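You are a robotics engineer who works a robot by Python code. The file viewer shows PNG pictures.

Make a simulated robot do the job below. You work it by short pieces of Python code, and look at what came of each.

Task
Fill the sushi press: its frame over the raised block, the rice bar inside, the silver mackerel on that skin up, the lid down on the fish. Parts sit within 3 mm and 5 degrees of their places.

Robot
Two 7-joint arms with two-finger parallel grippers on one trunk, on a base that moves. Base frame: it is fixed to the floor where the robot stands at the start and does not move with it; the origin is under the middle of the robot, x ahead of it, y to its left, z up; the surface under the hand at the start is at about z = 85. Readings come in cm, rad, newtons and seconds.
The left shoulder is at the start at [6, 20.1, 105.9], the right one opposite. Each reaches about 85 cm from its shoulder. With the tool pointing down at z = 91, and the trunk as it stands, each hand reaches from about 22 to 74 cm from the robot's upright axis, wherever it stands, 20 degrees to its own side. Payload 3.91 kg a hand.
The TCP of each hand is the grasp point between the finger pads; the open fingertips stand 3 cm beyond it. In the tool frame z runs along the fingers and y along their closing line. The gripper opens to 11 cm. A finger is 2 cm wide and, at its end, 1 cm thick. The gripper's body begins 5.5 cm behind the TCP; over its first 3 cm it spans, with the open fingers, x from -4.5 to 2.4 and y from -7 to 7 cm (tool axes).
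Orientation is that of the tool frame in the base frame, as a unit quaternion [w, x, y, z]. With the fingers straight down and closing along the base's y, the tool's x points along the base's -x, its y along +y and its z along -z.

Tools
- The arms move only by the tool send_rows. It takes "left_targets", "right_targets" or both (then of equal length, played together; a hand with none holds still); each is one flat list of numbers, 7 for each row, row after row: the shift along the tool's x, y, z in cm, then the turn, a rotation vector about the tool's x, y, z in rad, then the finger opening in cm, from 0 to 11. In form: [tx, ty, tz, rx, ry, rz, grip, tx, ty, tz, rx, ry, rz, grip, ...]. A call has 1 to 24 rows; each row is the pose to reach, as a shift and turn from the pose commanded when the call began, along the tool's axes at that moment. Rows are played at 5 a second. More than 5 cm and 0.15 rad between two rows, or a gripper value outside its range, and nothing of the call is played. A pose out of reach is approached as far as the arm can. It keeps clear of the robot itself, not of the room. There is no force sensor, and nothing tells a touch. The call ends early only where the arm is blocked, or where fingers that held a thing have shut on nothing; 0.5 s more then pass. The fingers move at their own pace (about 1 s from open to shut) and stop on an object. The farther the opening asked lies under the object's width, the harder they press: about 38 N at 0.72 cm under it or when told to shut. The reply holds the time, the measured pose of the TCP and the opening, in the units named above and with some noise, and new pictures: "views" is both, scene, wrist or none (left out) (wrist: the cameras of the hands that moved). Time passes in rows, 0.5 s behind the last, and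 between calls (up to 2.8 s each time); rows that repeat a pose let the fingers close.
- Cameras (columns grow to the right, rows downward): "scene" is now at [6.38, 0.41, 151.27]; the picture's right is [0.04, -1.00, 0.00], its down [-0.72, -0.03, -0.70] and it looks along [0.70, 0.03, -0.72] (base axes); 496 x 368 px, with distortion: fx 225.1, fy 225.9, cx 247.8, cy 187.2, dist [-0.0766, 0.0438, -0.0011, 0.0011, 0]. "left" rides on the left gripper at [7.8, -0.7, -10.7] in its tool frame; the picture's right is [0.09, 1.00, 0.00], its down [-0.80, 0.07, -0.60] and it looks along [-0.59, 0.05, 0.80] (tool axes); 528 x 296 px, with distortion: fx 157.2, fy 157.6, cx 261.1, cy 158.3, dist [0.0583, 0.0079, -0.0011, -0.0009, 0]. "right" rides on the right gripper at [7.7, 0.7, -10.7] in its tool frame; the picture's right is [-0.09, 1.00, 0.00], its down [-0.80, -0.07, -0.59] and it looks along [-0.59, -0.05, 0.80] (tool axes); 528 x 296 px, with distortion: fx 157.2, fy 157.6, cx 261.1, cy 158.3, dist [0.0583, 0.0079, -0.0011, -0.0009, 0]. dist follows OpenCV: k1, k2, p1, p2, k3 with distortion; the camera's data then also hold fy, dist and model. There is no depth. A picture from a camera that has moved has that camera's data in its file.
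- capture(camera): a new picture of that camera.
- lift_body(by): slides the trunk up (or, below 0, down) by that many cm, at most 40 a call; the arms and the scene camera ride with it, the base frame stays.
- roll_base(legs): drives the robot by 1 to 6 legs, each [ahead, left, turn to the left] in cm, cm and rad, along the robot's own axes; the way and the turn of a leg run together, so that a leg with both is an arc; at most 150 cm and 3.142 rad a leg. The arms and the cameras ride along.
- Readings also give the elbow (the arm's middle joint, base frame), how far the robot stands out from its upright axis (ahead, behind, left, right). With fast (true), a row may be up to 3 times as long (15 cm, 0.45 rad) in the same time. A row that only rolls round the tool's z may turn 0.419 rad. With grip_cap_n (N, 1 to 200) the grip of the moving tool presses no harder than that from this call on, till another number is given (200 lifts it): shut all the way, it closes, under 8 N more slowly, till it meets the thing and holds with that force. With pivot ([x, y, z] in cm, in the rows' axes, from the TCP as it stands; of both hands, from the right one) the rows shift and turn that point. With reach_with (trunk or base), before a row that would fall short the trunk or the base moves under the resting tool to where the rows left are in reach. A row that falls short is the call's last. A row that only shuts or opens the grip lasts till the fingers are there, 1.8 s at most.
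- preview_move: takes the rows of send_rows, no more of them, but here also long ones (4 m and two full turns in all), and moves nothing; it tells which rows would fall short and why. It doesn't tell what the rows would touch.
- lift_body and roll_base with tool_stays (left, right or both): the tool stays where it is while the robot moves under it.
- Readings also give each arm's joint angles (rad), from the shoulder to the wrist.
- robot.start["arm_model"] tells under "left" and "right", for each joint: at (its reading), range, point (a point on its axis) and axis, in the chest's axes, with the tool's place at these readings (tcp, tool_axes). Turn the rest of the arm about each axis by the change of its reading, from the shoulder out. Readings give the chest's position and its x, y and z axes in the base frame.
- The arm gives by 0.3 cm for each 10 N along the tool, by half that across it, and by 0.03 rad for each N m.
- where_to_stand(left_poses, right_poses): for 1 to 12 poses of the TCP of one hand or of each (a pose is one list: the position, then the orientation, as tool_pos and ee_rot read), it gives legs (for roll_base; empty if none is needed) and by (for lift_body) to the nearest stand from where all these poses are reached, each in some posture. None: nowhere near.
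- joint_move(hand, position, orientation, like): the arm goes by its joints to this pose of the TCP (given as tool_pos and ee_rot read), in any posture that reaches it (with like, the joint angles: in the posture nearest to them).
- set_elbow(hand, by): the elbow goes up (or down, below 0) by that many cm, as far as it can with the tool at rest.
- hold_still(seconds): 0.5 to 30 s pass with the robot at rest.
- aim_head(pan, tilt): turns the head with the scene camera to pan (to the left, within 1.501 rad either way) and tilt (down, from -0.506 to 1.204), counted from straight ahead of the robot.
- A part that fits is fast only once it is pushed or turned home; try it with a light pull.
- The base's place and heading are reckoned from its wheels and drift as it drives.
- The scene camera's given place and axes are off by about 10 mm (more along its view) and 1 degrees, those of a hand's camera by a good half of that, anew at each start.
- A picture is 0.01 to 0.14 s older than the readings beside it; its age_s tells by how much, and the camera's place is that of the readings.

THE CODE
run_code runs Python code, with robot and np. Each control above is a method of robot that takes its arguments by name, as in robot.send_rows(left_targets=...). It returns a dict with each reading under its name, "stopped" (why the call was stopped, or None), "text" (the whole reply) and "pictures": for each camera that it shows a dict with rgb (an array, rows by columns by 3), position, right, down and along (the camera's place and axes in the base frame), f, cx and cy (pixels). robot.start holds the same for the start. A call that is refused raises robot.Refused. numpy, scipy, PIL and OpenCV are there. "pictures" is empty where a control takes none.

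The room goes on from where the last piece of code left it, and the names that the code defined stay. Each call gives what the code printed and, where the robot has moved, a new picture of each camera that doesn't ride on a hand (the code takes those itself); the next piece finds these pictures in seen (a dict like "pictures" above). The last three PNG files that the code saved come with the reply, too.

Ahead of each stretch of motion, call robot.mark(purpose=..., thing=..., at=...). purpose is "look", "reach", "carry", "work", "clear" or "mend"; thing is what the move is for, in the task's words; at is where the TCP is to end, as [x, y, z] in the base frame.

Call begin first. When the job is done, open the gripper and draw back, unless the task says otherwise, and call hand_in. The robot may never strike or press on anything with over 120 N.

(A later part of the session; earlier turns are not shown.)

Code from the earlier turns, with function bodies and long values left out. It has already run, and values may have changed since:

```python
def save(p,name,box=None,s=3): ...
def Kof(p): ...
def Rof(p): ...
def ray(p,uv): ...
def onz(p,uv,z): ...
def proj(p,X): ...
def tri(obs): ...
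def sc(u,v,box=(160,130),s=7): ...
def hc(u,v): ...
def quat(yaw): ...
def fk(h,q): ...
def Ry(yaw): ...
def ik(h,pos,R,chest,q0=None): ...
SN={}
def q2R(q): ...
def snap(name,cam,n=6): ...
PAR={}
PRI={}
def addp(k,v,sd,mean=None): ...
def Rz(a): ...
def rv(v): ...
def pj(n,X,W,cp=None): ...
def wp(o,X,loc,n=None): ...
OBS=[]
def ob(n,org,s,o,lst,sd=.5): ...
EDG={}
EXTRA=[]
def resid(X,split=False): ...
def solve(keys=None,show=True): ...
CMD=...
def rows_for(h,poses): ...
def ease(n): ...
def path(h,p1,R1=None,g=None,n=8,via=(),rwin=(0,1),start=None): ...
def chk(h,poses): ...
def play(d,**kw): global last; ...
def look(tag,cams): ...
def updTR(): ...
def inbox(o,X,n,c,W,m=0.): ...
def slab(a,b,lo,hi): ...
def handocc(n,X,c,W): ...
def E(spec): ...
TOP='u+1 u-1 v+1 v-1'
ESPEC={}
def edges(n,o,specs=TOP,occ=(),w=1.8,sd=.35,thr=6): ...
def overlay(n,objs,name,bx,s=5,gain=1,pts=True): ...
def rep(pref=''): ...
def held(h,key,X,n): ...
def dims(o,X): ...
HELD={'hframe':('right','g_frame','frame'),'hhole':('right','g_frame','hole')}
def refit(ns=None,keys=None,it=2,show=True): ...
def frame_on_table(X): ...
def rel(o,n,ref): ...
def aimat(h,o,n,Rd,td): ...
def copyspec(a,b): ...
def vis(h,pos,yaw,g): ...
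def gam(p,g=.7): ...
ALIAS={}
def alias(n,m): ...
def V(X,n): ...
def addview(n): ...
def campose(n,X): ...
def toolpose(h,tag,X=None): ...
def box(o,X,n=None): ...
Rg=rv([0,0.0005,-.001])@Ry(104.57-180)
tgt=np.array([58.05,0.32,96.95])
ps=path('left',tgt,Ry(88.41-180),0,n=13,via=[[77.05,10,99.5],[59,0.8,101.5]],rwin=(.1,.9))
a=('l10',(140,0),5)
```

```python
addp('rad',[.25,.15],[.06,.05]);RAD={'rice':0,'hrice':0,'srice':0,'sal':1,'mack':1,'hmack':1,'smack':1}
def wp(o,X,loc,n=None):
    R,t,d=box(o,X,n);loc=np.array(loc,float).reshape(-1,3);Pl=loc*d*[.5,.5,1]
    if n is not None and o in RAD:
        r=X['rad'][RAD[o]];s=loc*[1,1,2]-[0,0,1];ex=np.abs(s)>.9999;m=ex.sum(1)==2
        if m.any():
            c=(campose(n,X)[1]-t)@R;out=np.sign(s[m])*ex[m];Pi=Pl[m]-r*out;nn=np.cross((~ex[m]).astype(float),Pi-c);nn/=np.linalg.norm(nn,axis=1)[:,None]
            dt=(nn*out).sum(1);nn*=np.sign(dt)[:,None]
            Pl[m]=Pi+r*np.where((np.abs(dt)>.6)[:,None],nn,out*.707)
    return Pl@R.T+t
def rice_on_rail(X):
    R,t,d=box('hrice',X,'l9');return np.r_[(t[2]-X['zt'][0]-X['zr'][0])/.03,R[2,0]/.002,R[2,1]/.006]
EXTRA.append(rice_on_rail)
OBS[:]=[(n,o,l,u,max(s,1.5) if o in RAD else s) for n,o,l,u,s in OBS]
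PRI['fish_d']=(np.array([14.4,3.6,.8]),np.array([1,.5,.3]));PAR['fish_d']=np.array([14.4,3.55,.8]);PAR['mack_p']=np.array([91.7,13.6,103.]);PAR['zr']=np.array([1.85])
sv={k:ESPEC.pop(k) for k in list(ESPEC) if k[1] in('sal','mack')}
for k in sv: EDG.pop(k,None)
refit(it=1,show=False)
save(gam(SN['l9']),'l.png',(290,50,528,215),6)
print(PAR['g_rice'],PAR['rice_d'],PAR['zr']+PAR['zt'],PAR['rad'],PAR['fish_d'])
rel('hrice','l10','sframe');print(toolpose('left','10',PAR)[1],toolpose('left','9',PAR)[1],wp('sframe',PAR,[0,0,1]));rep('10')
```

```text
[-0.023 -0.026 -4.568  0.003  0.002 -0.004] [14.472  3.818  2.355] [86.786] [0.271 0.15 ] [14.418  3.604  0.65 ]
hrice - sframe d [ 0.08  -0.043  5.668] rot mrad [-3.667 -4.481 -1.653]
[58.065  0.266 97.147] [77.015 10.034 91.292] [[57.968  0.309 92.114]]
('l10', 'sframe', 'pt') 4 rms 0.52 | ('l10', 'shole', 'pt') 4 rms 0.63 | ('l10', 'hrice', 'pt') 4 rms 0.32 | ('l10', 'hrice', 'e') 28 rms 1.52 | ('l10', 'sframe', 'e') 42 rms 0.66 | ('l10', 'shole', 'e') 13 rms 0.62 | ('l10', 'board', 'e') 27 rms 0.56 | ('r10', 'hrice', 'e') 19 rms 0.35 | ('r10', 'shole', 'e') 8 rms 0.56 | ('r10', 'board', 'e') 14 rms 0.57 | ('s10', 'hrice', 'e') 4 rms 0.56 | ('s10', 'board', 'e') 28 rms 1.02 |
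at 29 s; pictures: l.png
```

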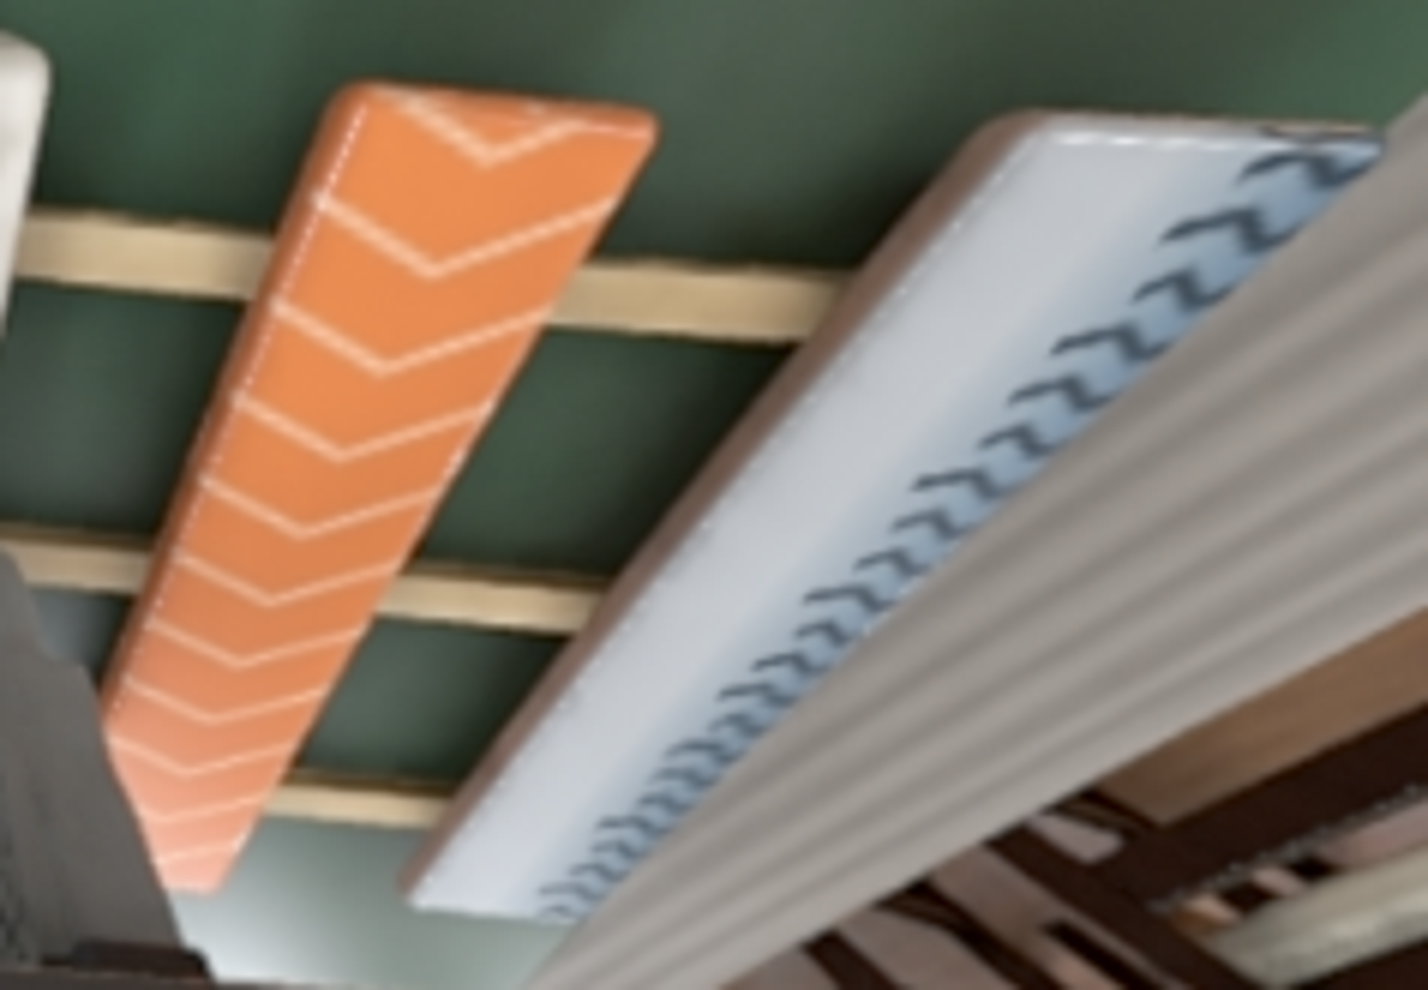

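```python
p0,R0,_=CMD['left'];R1=rv([.002,.002,.001])@R0
ps=[(p0+[-.06,.04,-dz],R1,0.) for dz in (.25,.7,1.25,1.7,1.9)]
play({'left':ps})
look('11',['scene','left','right']);copyspec('10','11')
for k in [('l11','shole'),('r11','hrice'),('s11','hrice'),('r11','shole')]: ESPEC.pop(k)
refit(['l11','r11','s11'],['v_l11','v_r11','v_s11'],it=3,show=False);rep('11')
rel('hrice','l11','sframe');print(toolpose('left','11',PAR)[1],toolpose('left','11')[1])
overlay('l11',[('sframe',TOP)],'l.png',(200,0,340,220),6);save(gam(SN['r11']),'r.png',(330,0,528,100),6)
```

```text
left cmd [57.99  0.36 95.05] err [-0.06 -0.08  0.02] rot err [-3.4 -0.6 -1.5] gap 3.79 q [-0.403, 0.592, 0.33, 1.99, -0.578, 0.913, -0.461]
stopped None t 30.8 chest [24.2, -0.09, 105.99] base [23.82, 0.01, -0.002]
('l11', 'hrice', 'e') 23 rms 0.53 | ('l11', 'sframe', 'e') 40 rms 0.46 | ('l11', 'board', 'e') 27 rms 0.87 | ('r11', 'board', 'e') 12 rms 0.30 | ('s11', 'board', 'e') 28 rms 1.02 | 
hrice - sframe d [-0.045  0.044  3.731] rot mrad [ 3.264 -2.682 -3.26 ]
[57.948  0.321 95.209] [57.938  0.313 95.267]
at 31 s; pictures: scene, l.png, r.png
```

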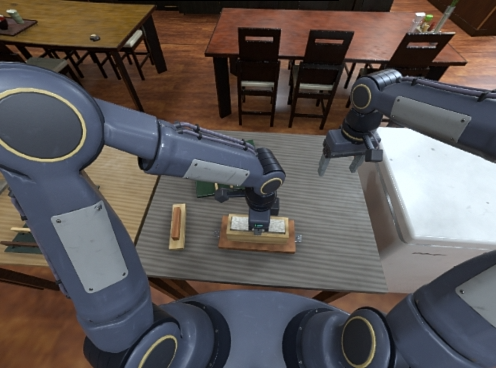

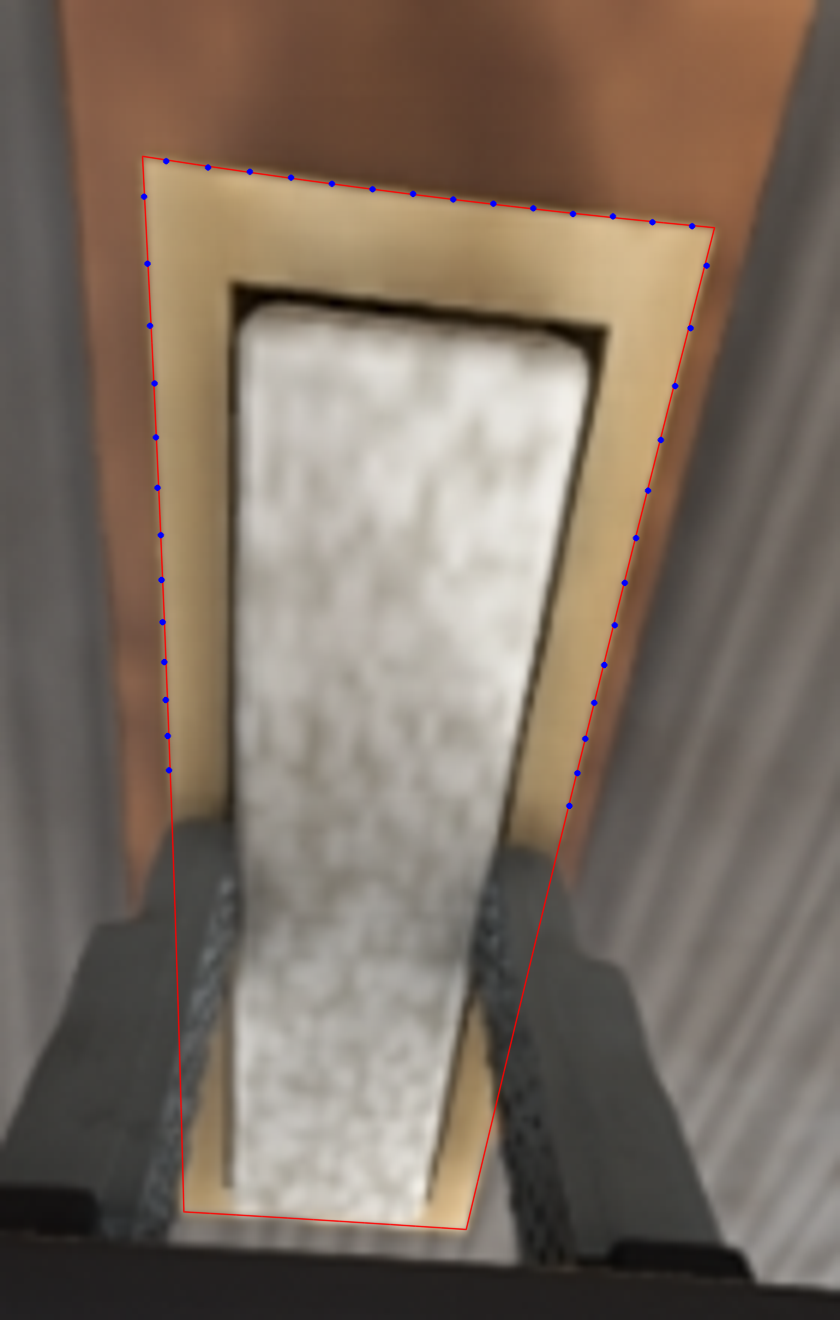

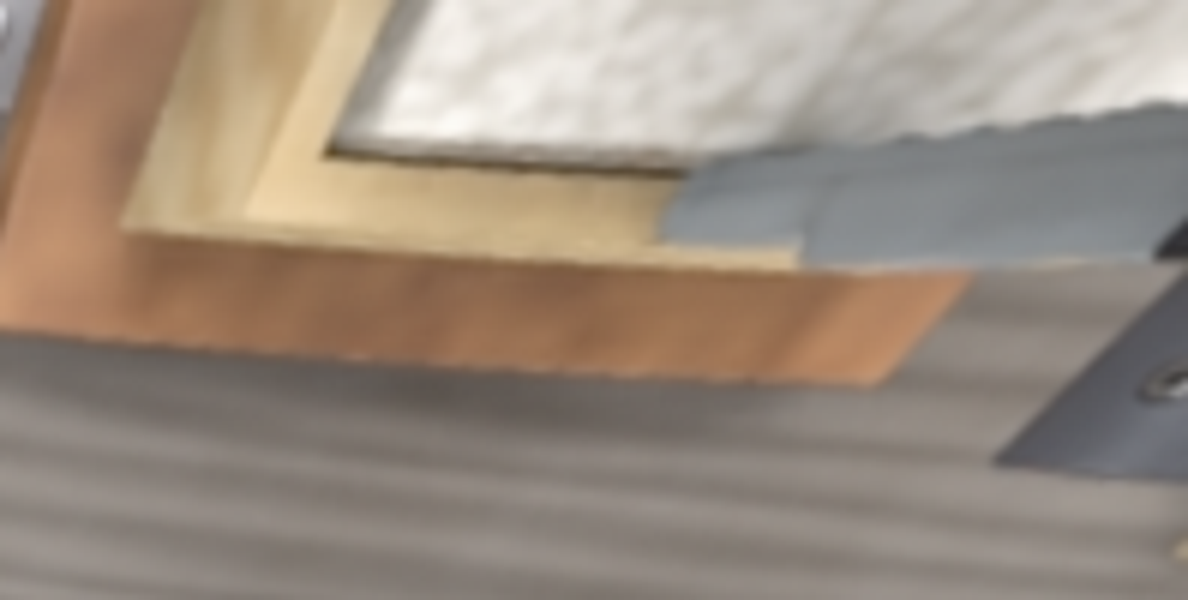

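```python
p0,R0,_=CMD['left']
robot.mark(purpose='clear',thing='rice bar',at=p0.tolist())
play({'left':[(p0,R0,5.8)]})
look('12',['scene','left','right'])
addp('srice',[*PAR['sframe_p'],0,0,0],[.3,.3,2,.5,.05,.05])
box4=box
def box(o,X,n=None):
    if o in('srice','smack','slid','shandle'):
        p=X['slid' if o=='shandle' else o];z=X['zt'][0]+X['board_d'][2]+X['block_d'][2]
        if o!='srice': z+=X['rice_d'][2]
        if o in('slid','shandle'): z+=X['fish_d'][2]
        R=Rz(np.radians(p[2]))@rv([p[4],p[5],0]);t=np.array([p[0],p[1],z+p[3]])
        if o=='shandle': t=t+R[:,2]*X['lid_d'][2]
        return R,t,dims(o[1:],X)
    return box4(o,X,n)
PAR['v_l12']=PAR['v_l11'].copy();PAR['v_r12']=PAR['v_r10'].copy()
edges('l12','sframe','u+1 v+1 v-1');edges('l12','shole');edges('l12','board','v+1:.5:1 v-1:.5:1',thr=4)
refit(['l12'],['v_l12'],show=False)
overlay('l12',[('srice',TOP),('shole',TOP)],'l.png',(200,0,340,220),6,1.2);overlay('r12',[('srice',TOP)],'r.png',(330,0,528,100),6,1.2)
```

```text
left cmd [57.99  0.36 95.05] err [-0.03 -0.05  0.2 ] rot err [-3.4 -0.6 -1.5] gap 5.8 q [-0.405, 0.592, 0.332, 1.988, -0.576, 0.916, -0.461]
stopped None t 31.5 chest [24.2, -0.1, 105.99] base [23.82, 0.01, -0.002]
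at 32 s; pictures: scene, l.png, r.png
```

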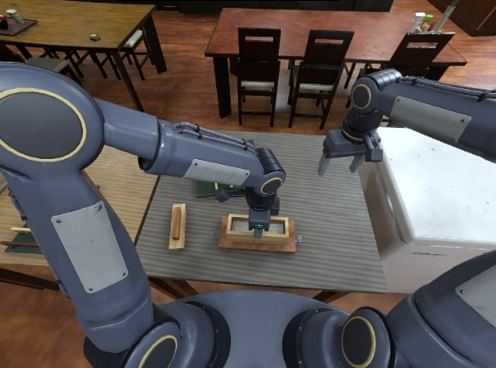

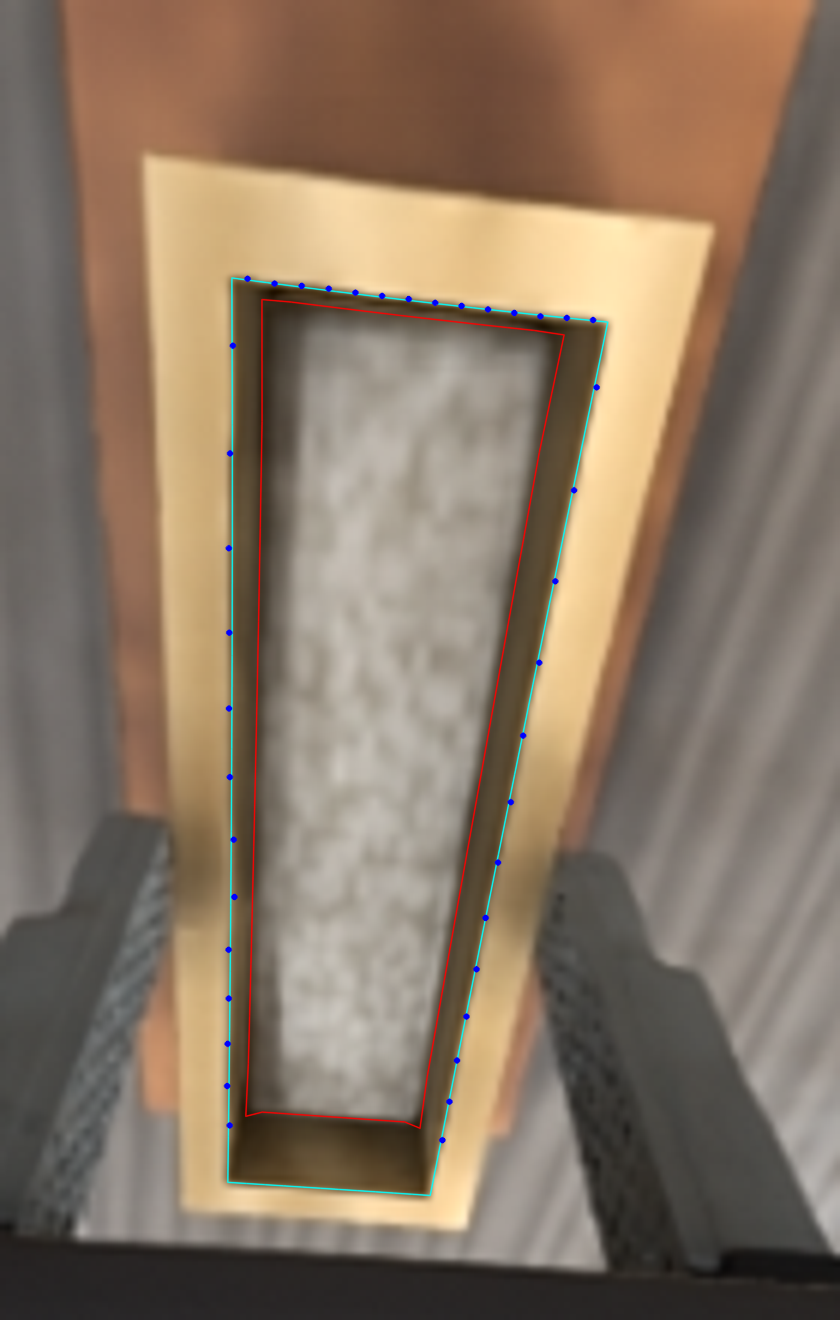

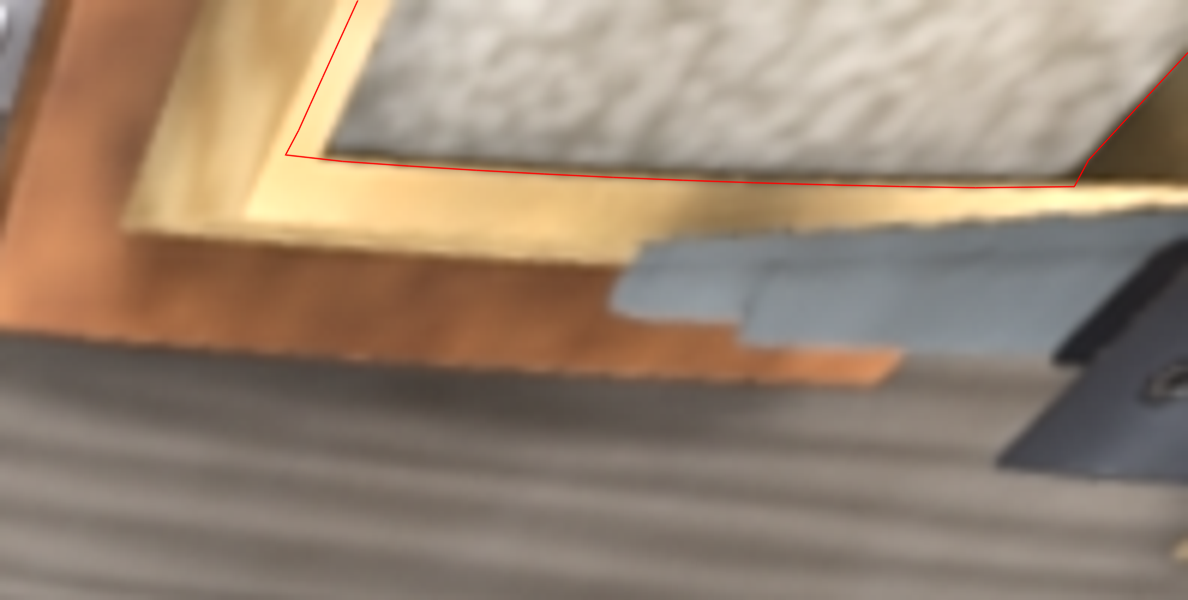

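```python
print(PAR['mack_p'])
tgt=np.array([91.75,13.62,93.2])
ps=path('left',tgt,Ry(103.-180),5.8,n=14,via=[[58.5,.5,100.5],[89,12.5,98]],rwin=(.1,.9))
print(chk('left',ps));print(robot.preview_move(left_targets=rows_for('left',ps+[(tgt-[0,0,3.5],ps[-1][1],5.8)]))['text'])
robot.mark(purpose='reach',thing='silver mackerel',at=[91.75,13.62,89.8])
play({'left':ps})
look('13',['scene','left','right'])
print(toolpose('left','13'))
overlay('l13',['mack','sal'],'l.png',(60,20,360,220),5,1.1);save(gam(SN['r13']),'r.png',(340,110,490,220),9)
```

```text
[ 91.712  13.609 102.693]
(np.float64(4.876995412323293), 0.029858574629288027)
every row is in reach
left cmd [91.75 13.62 93.2 ] err [0.08 0.1  0.18] rot err [-6.3  5.  -3.1] gap 5.8 q [-0.087, 1.215, 0.201, 0.569, -0.534, 1.447, -1.093]
stopped None t 34.8 chest [24.28, -0.08, 105.99] base [23.82, 0.01, -0.002]
(array([[-0.222,  0.975, -0.004],
       [ 0.975,  0.222, -0.001],
       [-0.001, -0.004, -1.   ]]), array([91.764, 13.564, 93.542]))
at 35 s; pictures: scene, l.png, r.png
```

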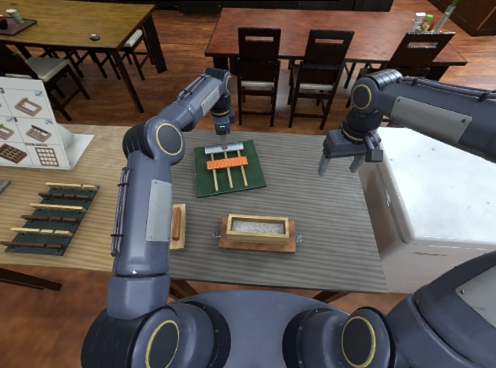

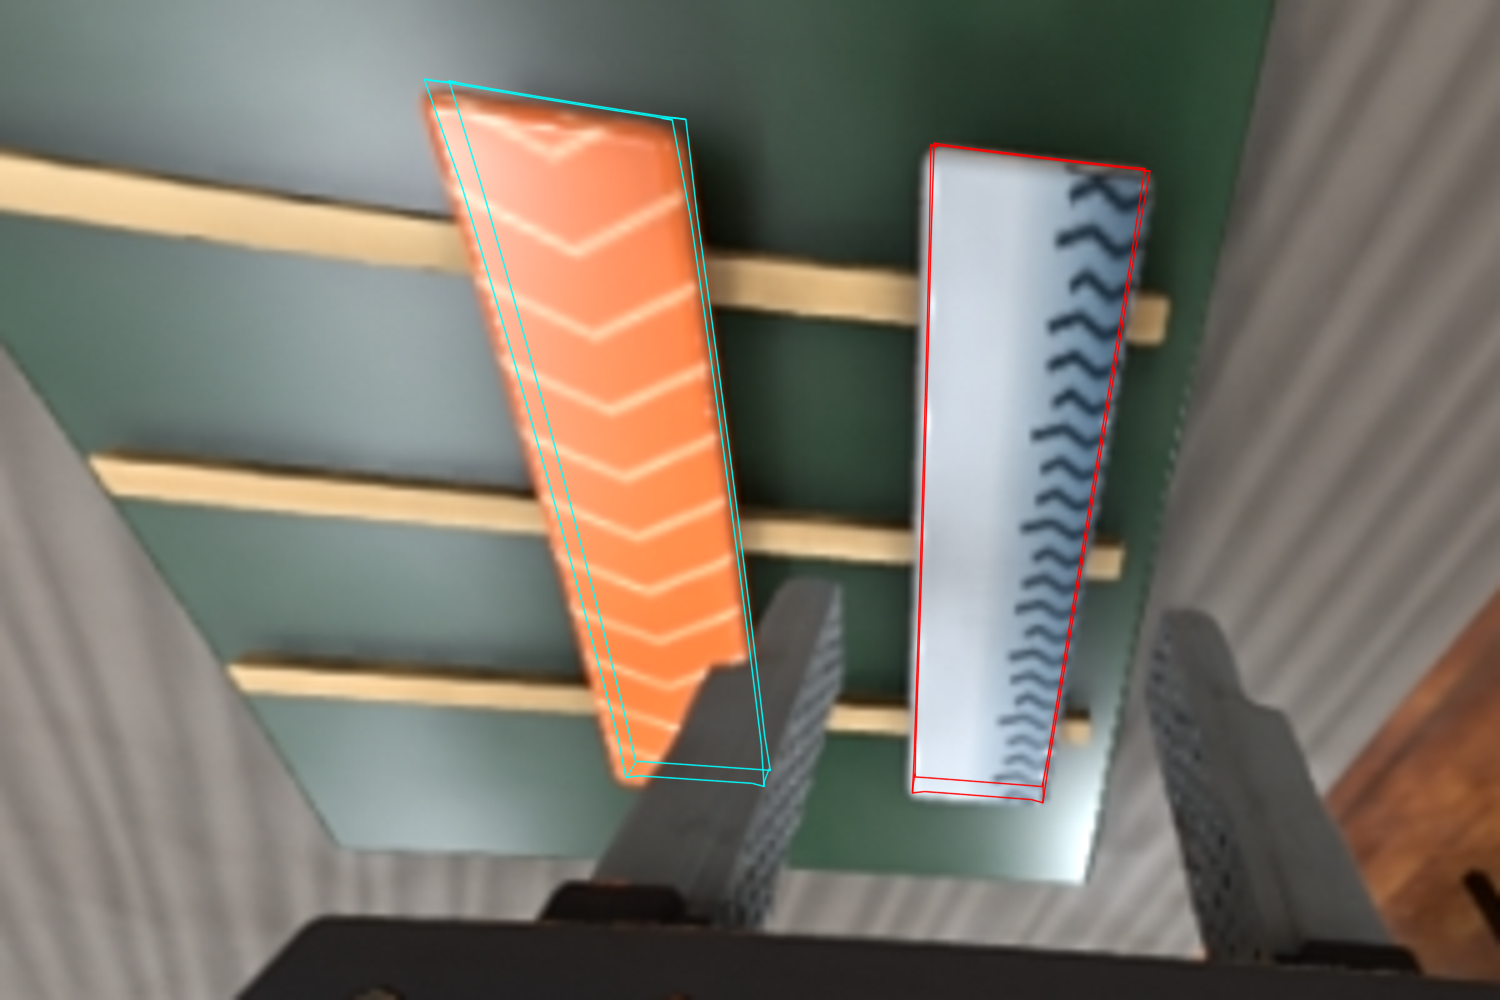

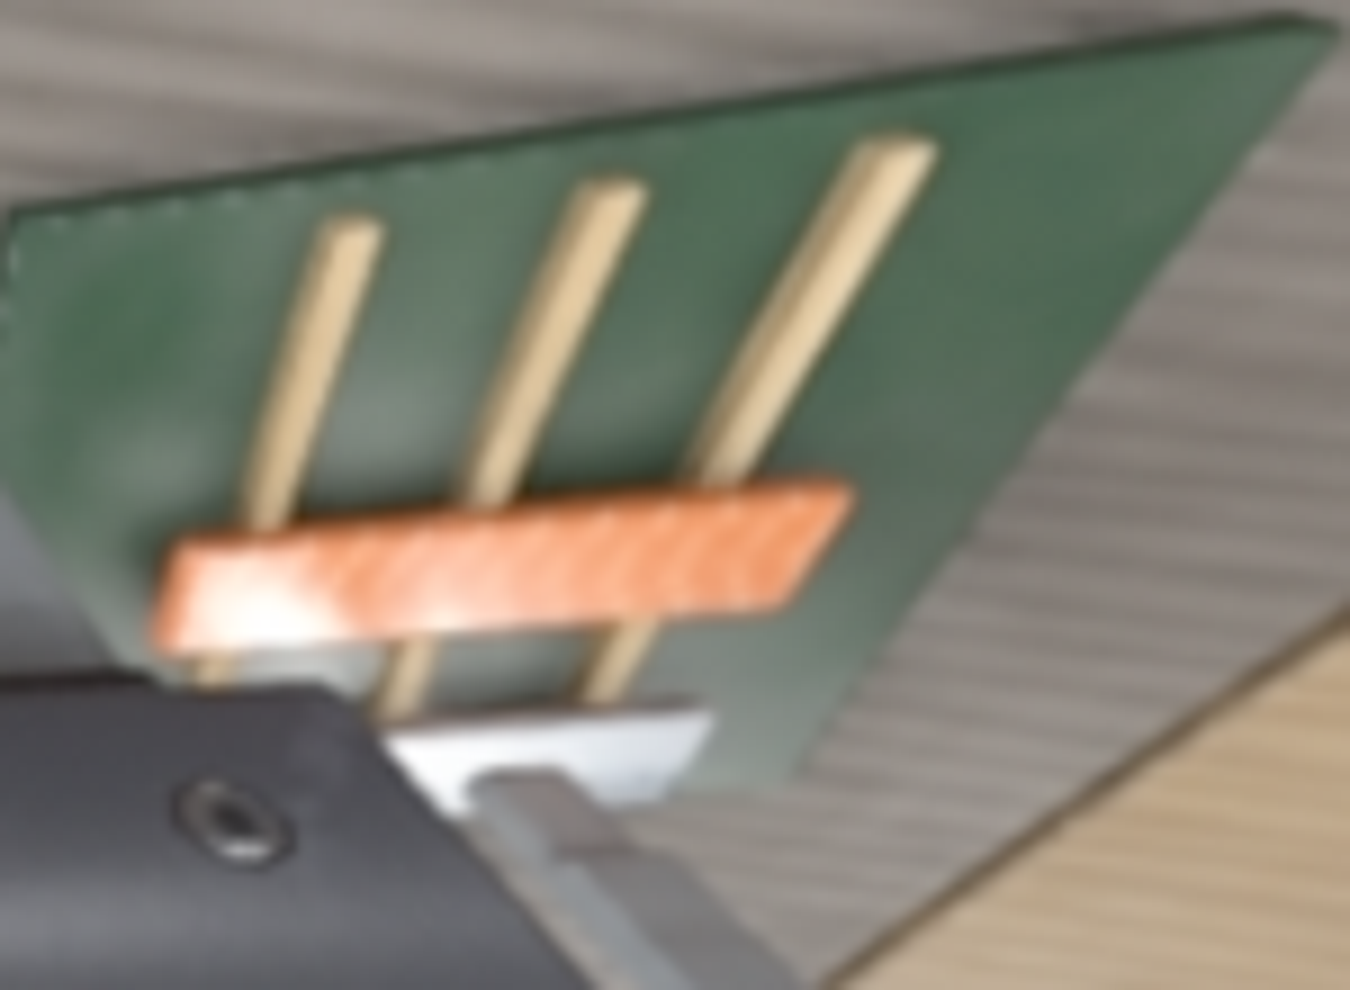

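```python
a=('l13',(60,20),5)
ob(*a,'rail2',[(1,-1,1,1172,297),(-1,-1,1,1163,346)],.6);ob(*a,'rail1',[(1,-1,1,1125,548),(-1,-1,1,1120,580),(1,1,1,89,457),(-1,1,1,113,492)],.6);ob(*a,'rail0',[(1,1,1,227,666),(-1,1,1,243,690),(1,-1,1,1091,718)],.6)
ob(*a,'tipleft',[(1,-1,1,839,584),(-1,-1,1,845,665),(1,1,1,1164,610)],.7)
ob(*a,'mack',[(1,1,1,923,148),(-1,1,1,908,795),(1,-1,1,1157,172)],1)
PRI['rail']=(np.array([5,.8,21.5,0]),np.array([1,.3,2,.3]))
solve(['v_l13','mack_p','fish_d','sal_p'],show=False)
edges('l13','mack','u+1 u-1:0:1 v+1',w=2.2);edges('l13','sal','u+1 v+1 v-0',w=2.5)
edges('l13','rail2','u+1:.25:.37 u-1:.25:.37 u+1:.65:.92 u-1:.65:.92',occ=('sal','mack'))
for r_ in('rail0','rail1'): edges('l13',r_,'u-1:.27:.38 u-1:.65:.98 u+1:.65:.98',occ=('sal','mack'))
for r_ in('rail0','rail1','rail2'): edges('r13',r_,'u+1:.62:.98',occ=('sal','mack'))
edges('r13','shole','u-1 v-1');edges('r13','board','v-1');edges('r13','sal','u-0 v+0 v-1 u+1');edges('r13','mack','u+1')
edges('s13','sal','u+1 u-1 v-1 v+0');edges('s13','mack','u+1 u-1');edges('s13','sframe');edges('s13','shole')
K=['v_l13','v_r13','v_s13','v_l8','v_l9','v_r7','mack_p','fish_d','sal_p','zr','rail','mat_p','mat_d','g_rice','rice_d','rice_p','rad']
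refit(['l13','r13','s13'],K,it=1,show=False)
for n in('l8','l9'): edges(n,'sal','u+0 u-1 v+0 v-1',w=2.5);edges(n,'mack','u+0 u-1 v+0',w=2.0,thr=4)
refit(['l13','r13','s13','l8','l9'],K,it=1,show=False)
refit(['l13','r13','s13','l8','l9'],it=1,show=('cam_l','zt','zr','rice','fish','mack','sal','rail','tip','rad','mat'));rep('13');rep('l9');rep('l8')
print(toolpose('left','13',PAR),PAR['v_l13'],'rail top',PAR['zr']+PAR['zt'])
overlay('l13',['mack','sal',('rail1',TOP)],'l.png',(60,20,360,220),5,1.1);overlay('l9',['mack','sal'],'l2.png',(290,50,528,215),6,1.3)
```

```text
cost 687.6105773011127 3484
cam_left [ 0.125 -0.725  0.689  0.008  0.001 -0.005] +- [0.019 0.061 0.088 0.001 0.001 0.001]
zt [84.96] +- [0.114]
mat_p [ 84.217  11.772 103.717] +- [0.054 0.059 0.097]
mat_d [23.803 22.928  0.862] +- [0.089 0.102 0.082]
zr [1.899] +- [0.057]
rice_p [ 77.065  10.014 104.635] +- [0.043 0.042 0.117]
rice_d [14.484  3.818  2.271] +- [0.035 0.016 0.045]
sal_p [ 84.336  11.732 102.473] +- [0.051 0.049 0.138]
mack_p [ 91.64   13.646 102.79 ] +- [0.064 0.056 0.136]
fish_d [14.393  3.544  0.831] +- [0.044 0.026 0.038]
tip [0.925 2.965 0.09 ] +- [0.016 0.095 0.031]
rail [ 5.003  0.777 21.127 -0.059] +- [0.012 0.006 0.061 0.042]
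rad [0.227 0.199] +- [0.041 0.037]
('l13', 'rail2', 'pt') 4 rms 0.46 | ('l13', 'rail1', 'pt') 8 rms 1.07 | ('l13', 'rail0', 'pt') 6 rms 0.97 | ('l13', 'tipleft', 'pt') 6 rms 0.49 | ('l13', 'mack', 'pt') 6 rms 1.44 | ('l13', 'mack', 'e') 31 rms 1.20 | ('l13', 'sal', 'e') 26 rms 2.31 | ('l13', 'rail2', 'e') 41 rms 0.57 | ('l13', 'rail0', 'e') 29 rms 0.31 | ('l13', 'rail1', 'e') 28 rms 0.35 | ('r13', 'rail0', 'e') 7 rms 0.43 | ('r13', 'rail1', 'e') 8 rms 0.17 | ('r13', 'rail2', 'e') 9 rms 0.06 | ('r13', 'shole', 'e') 18 rms 0.42 | ('r13', 'board', 'e') 14 rms 0.47 | ('r13', 'sal', 'e') 17 rms 1.14 | ('s13', 'sal', 'e') 23 rms 0.71 | ('s13', 'mack', 'e') 4 rms 0.23 | ('s13', 'sframe', 'e') 37 rms 0.34 | ('s13', 'shole', 'e') 32 rms 0.77 | 
('l9', 'hrice', 'pt') 6 rms 0.39 | ('l9', 'hrice', 'e') 28 rms 0.85 | ('l9', 'rail2', 'e') 21 rms 0.69 | ('l9', 'rail0', 'e') 4 rms 0.57 | ('l9', 'rail1', 'e') 5 rms 0.39 | ('l9', 'sal', 'e') 28 rms 2.02 | ('l9', 'mack', 'e') 31 rms 1.03 | 
('l8', 'rice', 'pt') 8 rms 0.37 | ('l8', 'tipleft', 'pt') 6 rms 0.50 | ('l8', 'rail2', 'pt') 4 rms 0.31 | ('l8', 'rail1', 'pt') 4 rms 0.52 | ('l8', 'rail0', 'pt') 4 rms 0.54 | ('l8', 'mat', 'pt') 2 rms 0.76 | ('l8', 'mack', 'pt') 8 rms 0.42 | ('l8', 'sal', 'pt') 4 rms 0.68 | ('l8', 'rice', 'e') 44 rms 0.94 | ('l8', 'rail2', 'e') 17 rms 0.81 | ('l8', 'rail0', 'e') 4 rms 0.58 | ('l8', 'rail1', 'e') 10 rms 0.29 | ('l8', 'sal', 'e') 26 rms 1.99 | ('l8', 'mack', 'e') 21 rms 0.54 | 
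(array([[-0.22 ,  0.976, -0.004],
       [ 0.976,  0.22 , -0.002],
       [-0.001, -0.005, -1.   ]]), array([91.826, 13.604, 93.475])) [ 0.082  0.053 -0.071 -0.001  0.001 -0.002] rail top [86.859]
at 35 s; pictures: l.png, l2.png
```

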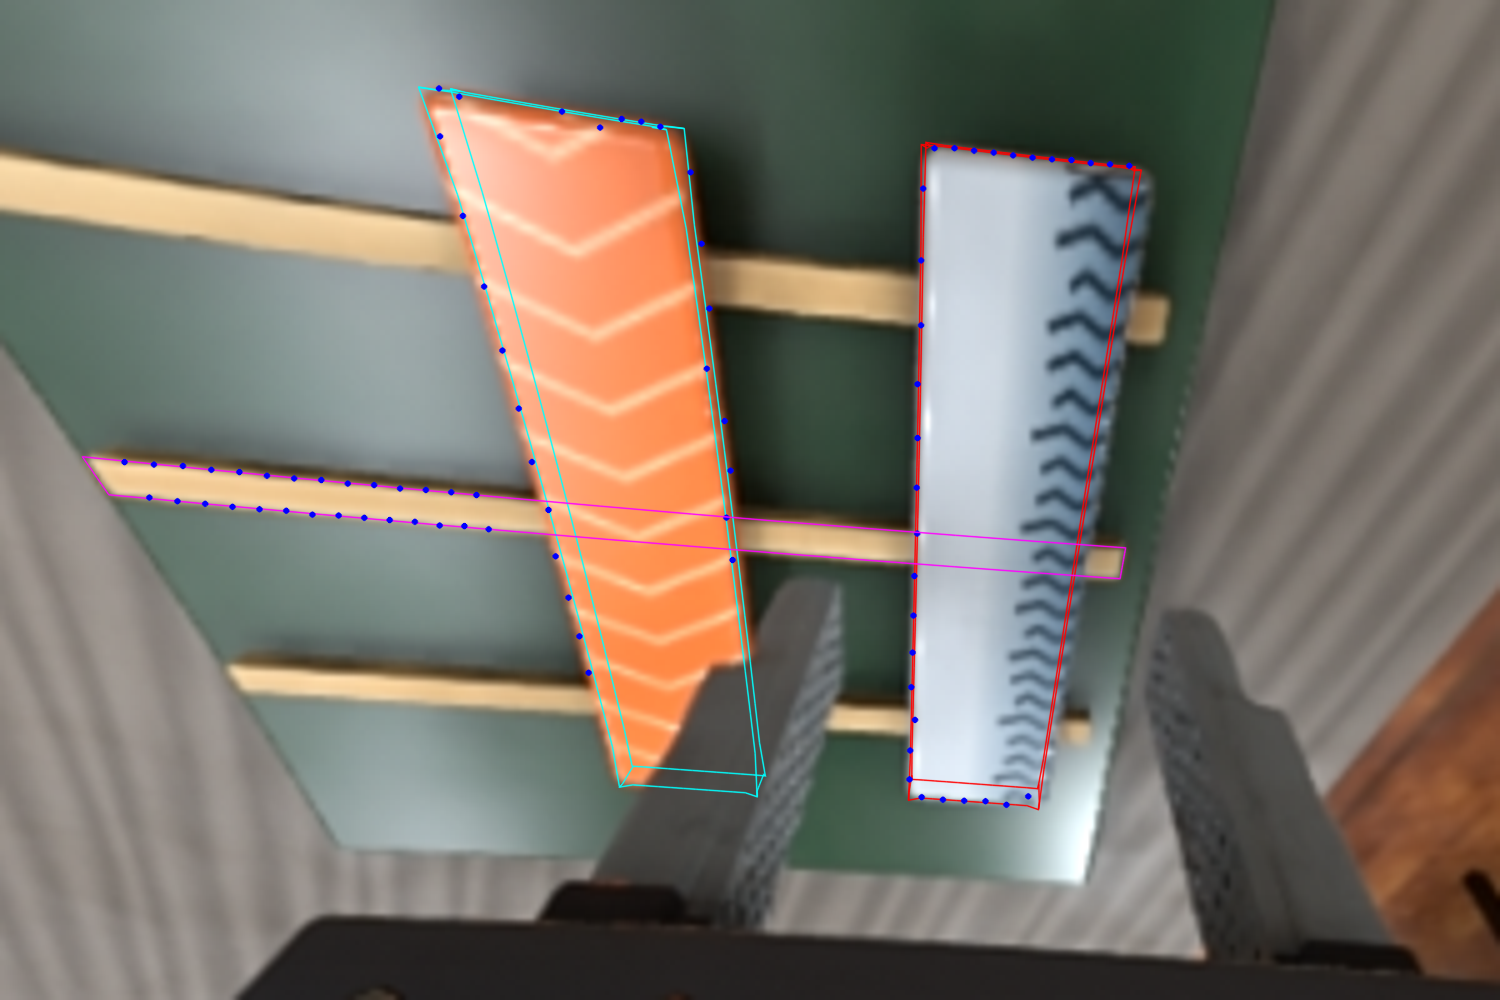

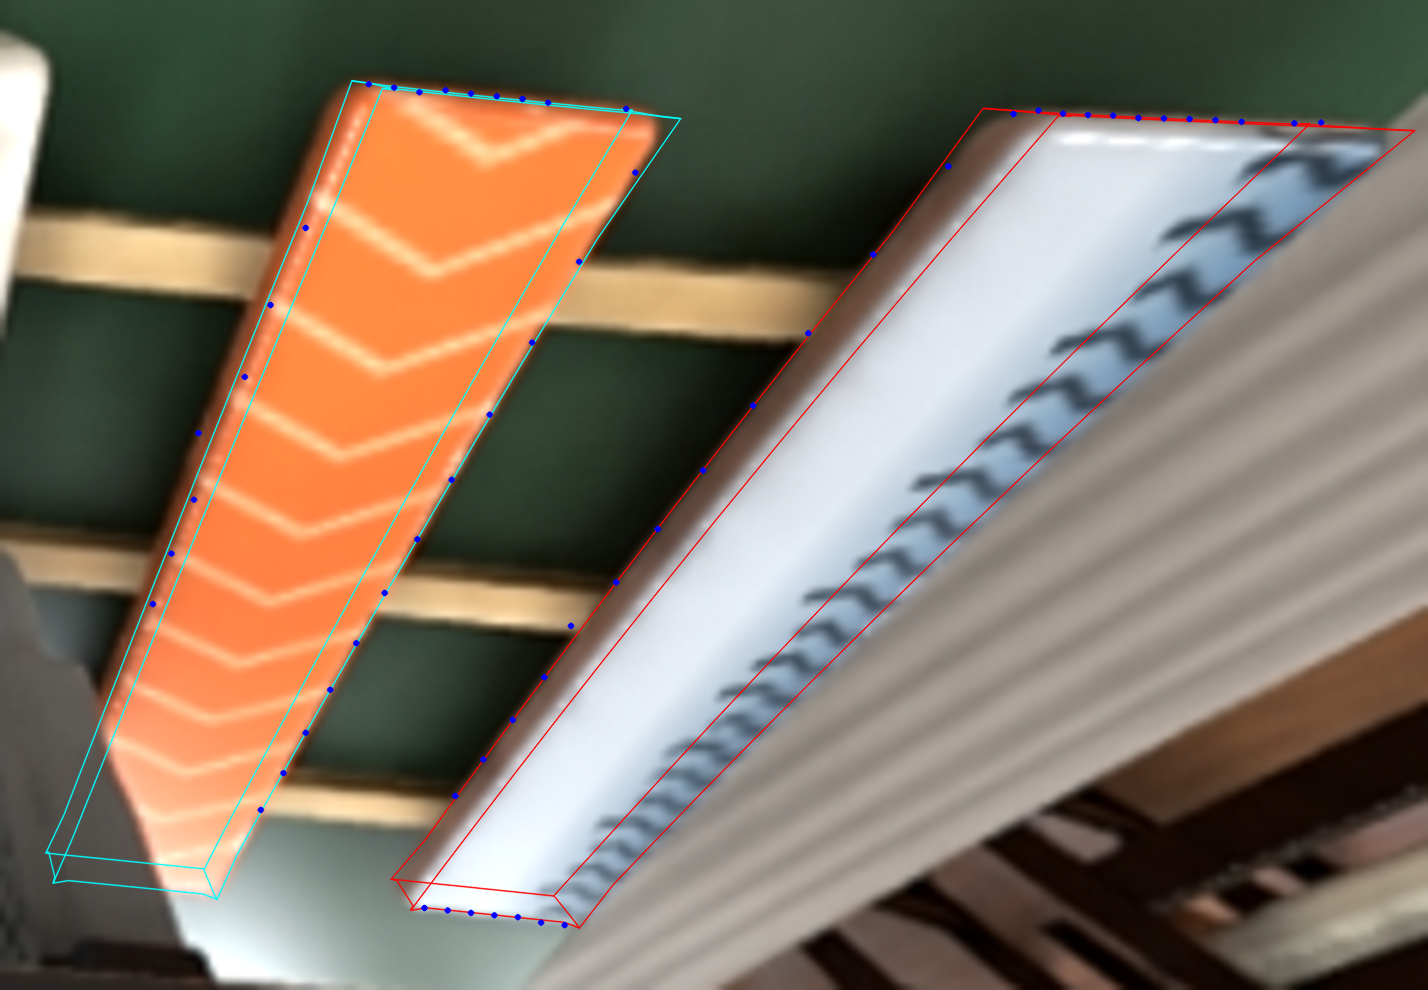

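```python
PRI['fish_d']=(np.array([14.45,3.8,.8]),np.array([.3,.05,.3]));PAR['fish_d']=np.array([14.42,3.8,.78]);PAR['mack_p']+=[.12,.03,0]
for k in list(ESPEC):
    if k[1]=='sal': s=list(ESPEC[k]);s[2]=1.4;ESPEC[k]=tuple(s)
ESPEC[('l13','mack')]=('u+1 u-1 v+1 v-1',(),1.4,.35,4)
refit(['l13','r13','s13','l8','l9'],K,it=1,show=False)
refit(['l13','r13','s13','l8','l9'],it=1,show=('cam_l','zt','zr','rice','fish','mack','sal','rail','tip','rad'));rep('l13')
print(toolpose('left','13',PAR),PAR['v_l13'],'rail top',PAR['zr']+PAR['zt'])
```

```text
cost 603.6751095484391 3492
cam_left [ 0.131 -0.721  0.691  0.008  0.    -0.005] +- [0.018 0.061 0.087 0.001 0.001 0.001]
zt [84.968] +- [0.114]
zr [1.886] +- [0.057]
rice_p [ 77.062  10.006 104.644] +- [0.043 0.042 0.117]
rice_d [14.48   3.816  2.263] +- [0.034 0.016 0.045]
sal_p [ 84.302  11.681 102.763] +- [0.05  0.049 0.131]
mack_p [ 91.731  13.62  102.67 ] +- [0.063 0.056 0.127]
fish_d [14.467  3.789  0.768] +- [0.042 0.018 0.037]
tip [0.924 2.967 0.089] +- [0.016 0.095 0.031]
rail [ 5.004  0.776 21.119 -0.058] +- [0.012 0.006 0.06  0.042]
rad [0.221 0.25 ] +- [0.041 0.034]
('l13', 'rail2', 'pt') 4 rms 0.48 | ('l13', 'rail1', 'pt') 8 rms 0.69 | ('l13', 'rail0', 'pt') 6 rms 0.79 | ('l13', 'tipleft', 'pt') 6 rms 0.50 | ('l13', 'mack', 'pt') 6 rms 0.53 | ('l13', 'mack', 'e') 43 rms 1.03 | ('l13', 'sal', 'e') 28 rms 1.20 | ('l13', 'rail2', 'e') 41 rms 0.55 | ('l13', 'rail0', 'e') 29 rms 0.32 | ('l13', 'rail1', 'e') 28 rms 0.35 | 
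(array([[-0.22 ,  0.975, -0.006],
       [ 0.976,  0.22 , -0.002],
       [-0.   , -0.006, -1.   ]]), array([91.8  , 13.594, 93.473])) [ 0.067  0.035 -0.065 -0.     0.002 -0.002] rail top [86.855]
at 35 s; pictures: none, as the robot has not moved
```

```python
p0,R0,_=CMD['left'];tgt=p0+[-.02,.04,-3.42];R1=rv([.002,-.004,0])@R0
play({'left':path('left',tgt,R1,5.0,n=4)})
look('14',['scene','left','right']);copyspec('13','14')
for k in [('s14','mack'),('s14','sal'),('r14','mack'),('l14','sal')]: ESPEC.pop(k)
PAR['v_l14']=PAR['v_l13'].copy();PAR['v_r14']=PAR['v_r13'].copy()
refit(['l14','r14','s14'],['v_l14','v_r14','v_s14'],it=3,show=False);rep('14')
print(toolpose('left','14',PAR),toolpose('left','14')[1])
overlay('l14',[('mack',TOP),('rail1',TOP),('rail2',TOP)],'l.png',(60,20,360,220),5,1.1);save(gam(SN['r14']),'r.png',(360,155,450,215),12)
```

```text
left cmd [91.73 13.66 89.78] err [ 0.02 -0.06  0.1 ] rot err [-4.8  3.7 -3.1] gap 5.19 q [-0.066, 1.246, 0.192, 0.614, -0.539, 1.367, -1.08]
stopped None t 36.2 chest [24.28, -0.07, 105.99] base [23.82, 0.01, -0.002]
('l14', 'mack', 'e') 36 rms 0.86 | ('l14', 'rail2', 'e') 42 rms 0.52 | ('l14', 'rail0', 'e') 28 rms 0.34 | ('l14', 'rail1', 'e') 28 rms 0.34 | ('r14', 'rail0', 'e') 7 rms 0.54 | ('r14', 'rail1', 'e') 8 rms 0.19 | ('r14', 'rail2', 'e') 9 rms 0.34 | ('r14', 'shole', 'e') 18 rms 0.50 | ('r14', 'board', 'e') 14 rms 0.65 | ('r14', 'sal', 'e') 17 rms 1.00 | ('s14', 'sframe', 'e') 37 rms 0.38 | ('s14', 'shole', 'e') 32 rms 0.81 | 
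(array([[-0.219,  0.976,  0.   ],
       [ 0.976,  0.219, -0.003],
       [-0.003, -0.   , -1.   ]]), array([91.825, 13.656, 89.966])) [91.776 13.601 90.018]
at 36 s; pictures: scene, l.png, r.png
```

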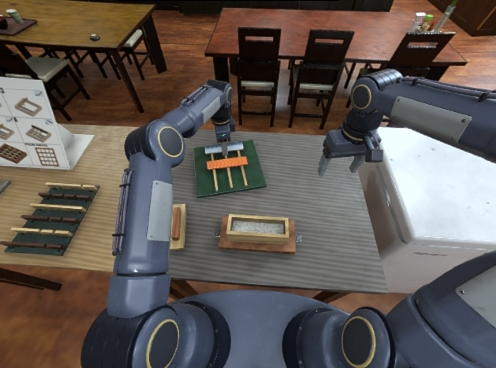

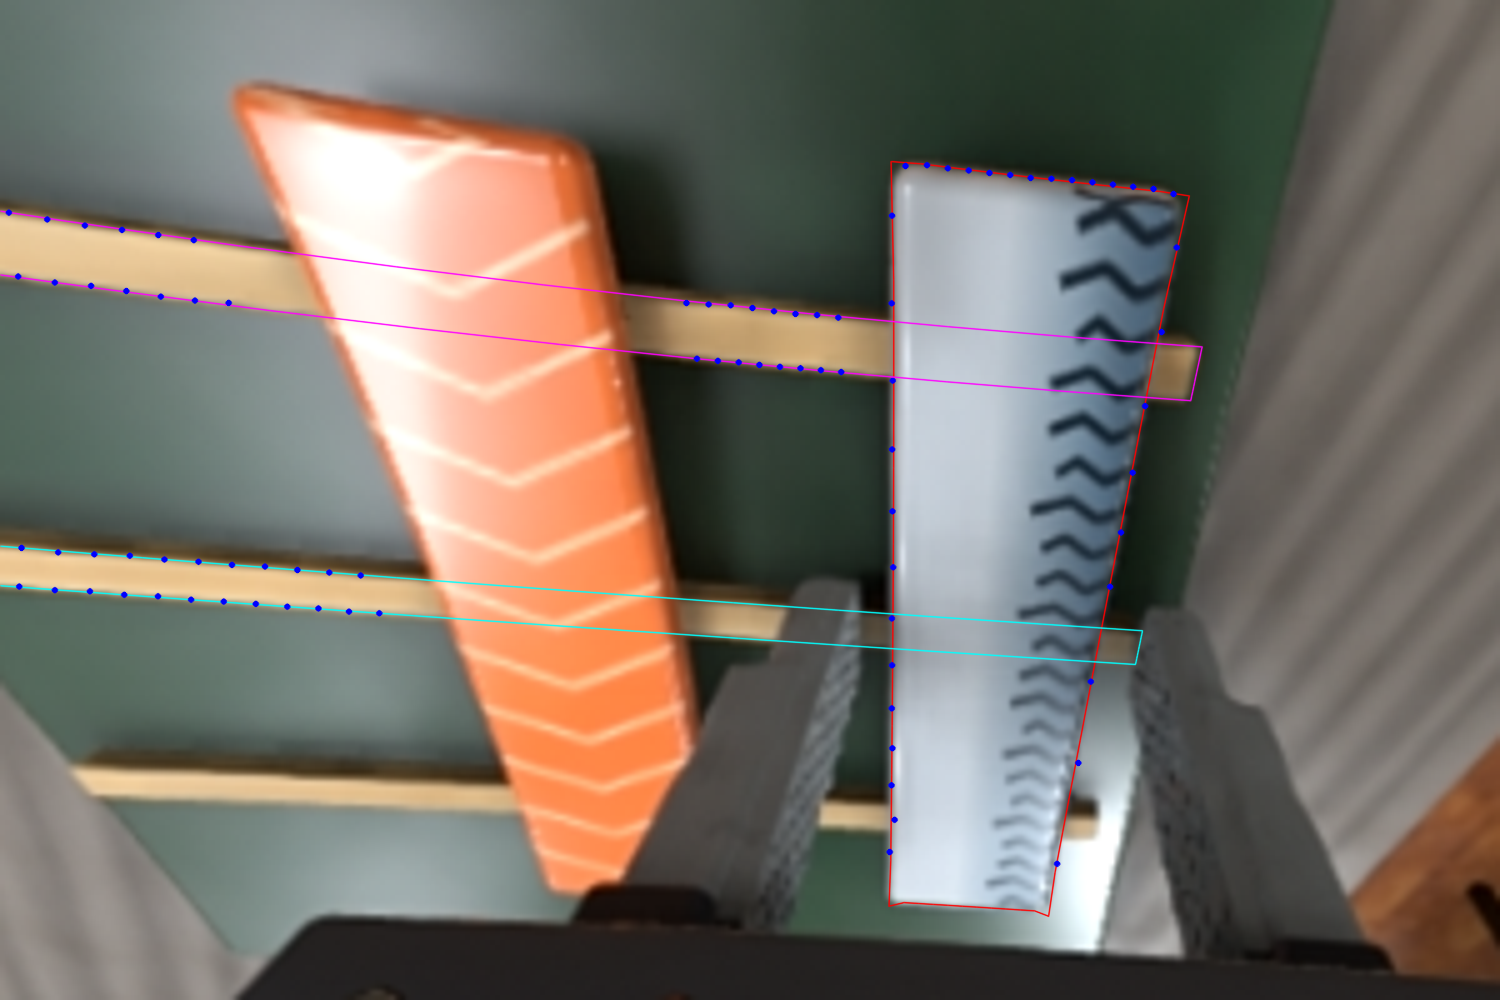

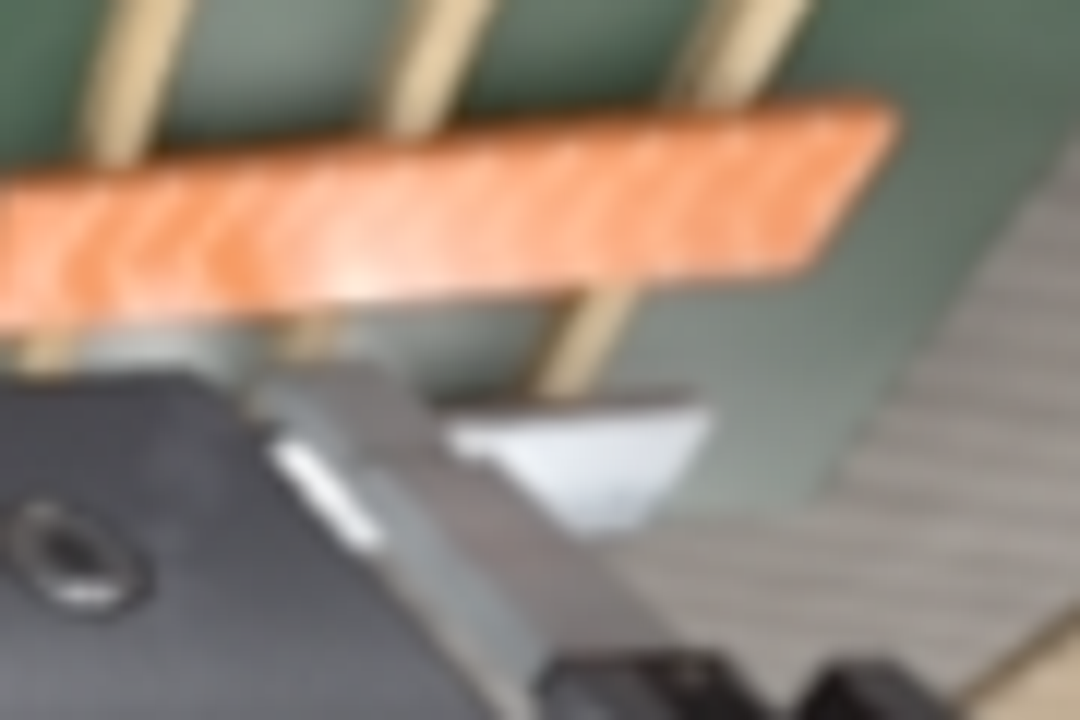

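```python
p0,R0,_=CMD['left']
play({'left':[(p0+[-.04,0,0],R0,0.)]},grip_cap_n=8)
look('15',['left','right'])
print(toolpose('left','15'))
overlay('l15',[('mack',TOP),('rail1',TOP)],'l.png',(160,20,360,220),5,1.1)
```

```text
left cmd [91.69 13.66 89.78] err [ 0.02 -0.1   0.15] rot err [-3.2  2.4  1.3] gap 3.71 q [-0.068, 1.241, 0.19, 0.623, -0.539, 1.363, -1.072]
stopped None t 37.5 chest [24.29, -0.07, 105.99] base [23.82, 0.01, -0.002]
(array([[-0.226,  0.974,  0.004],
       [ 0.974,  0.226,  0.001],
       [-0.   ,  0.004, -1.   ]]), array([91.773, 13.558, 90.025]))
at 38 s; pictures: scene, l.png
```

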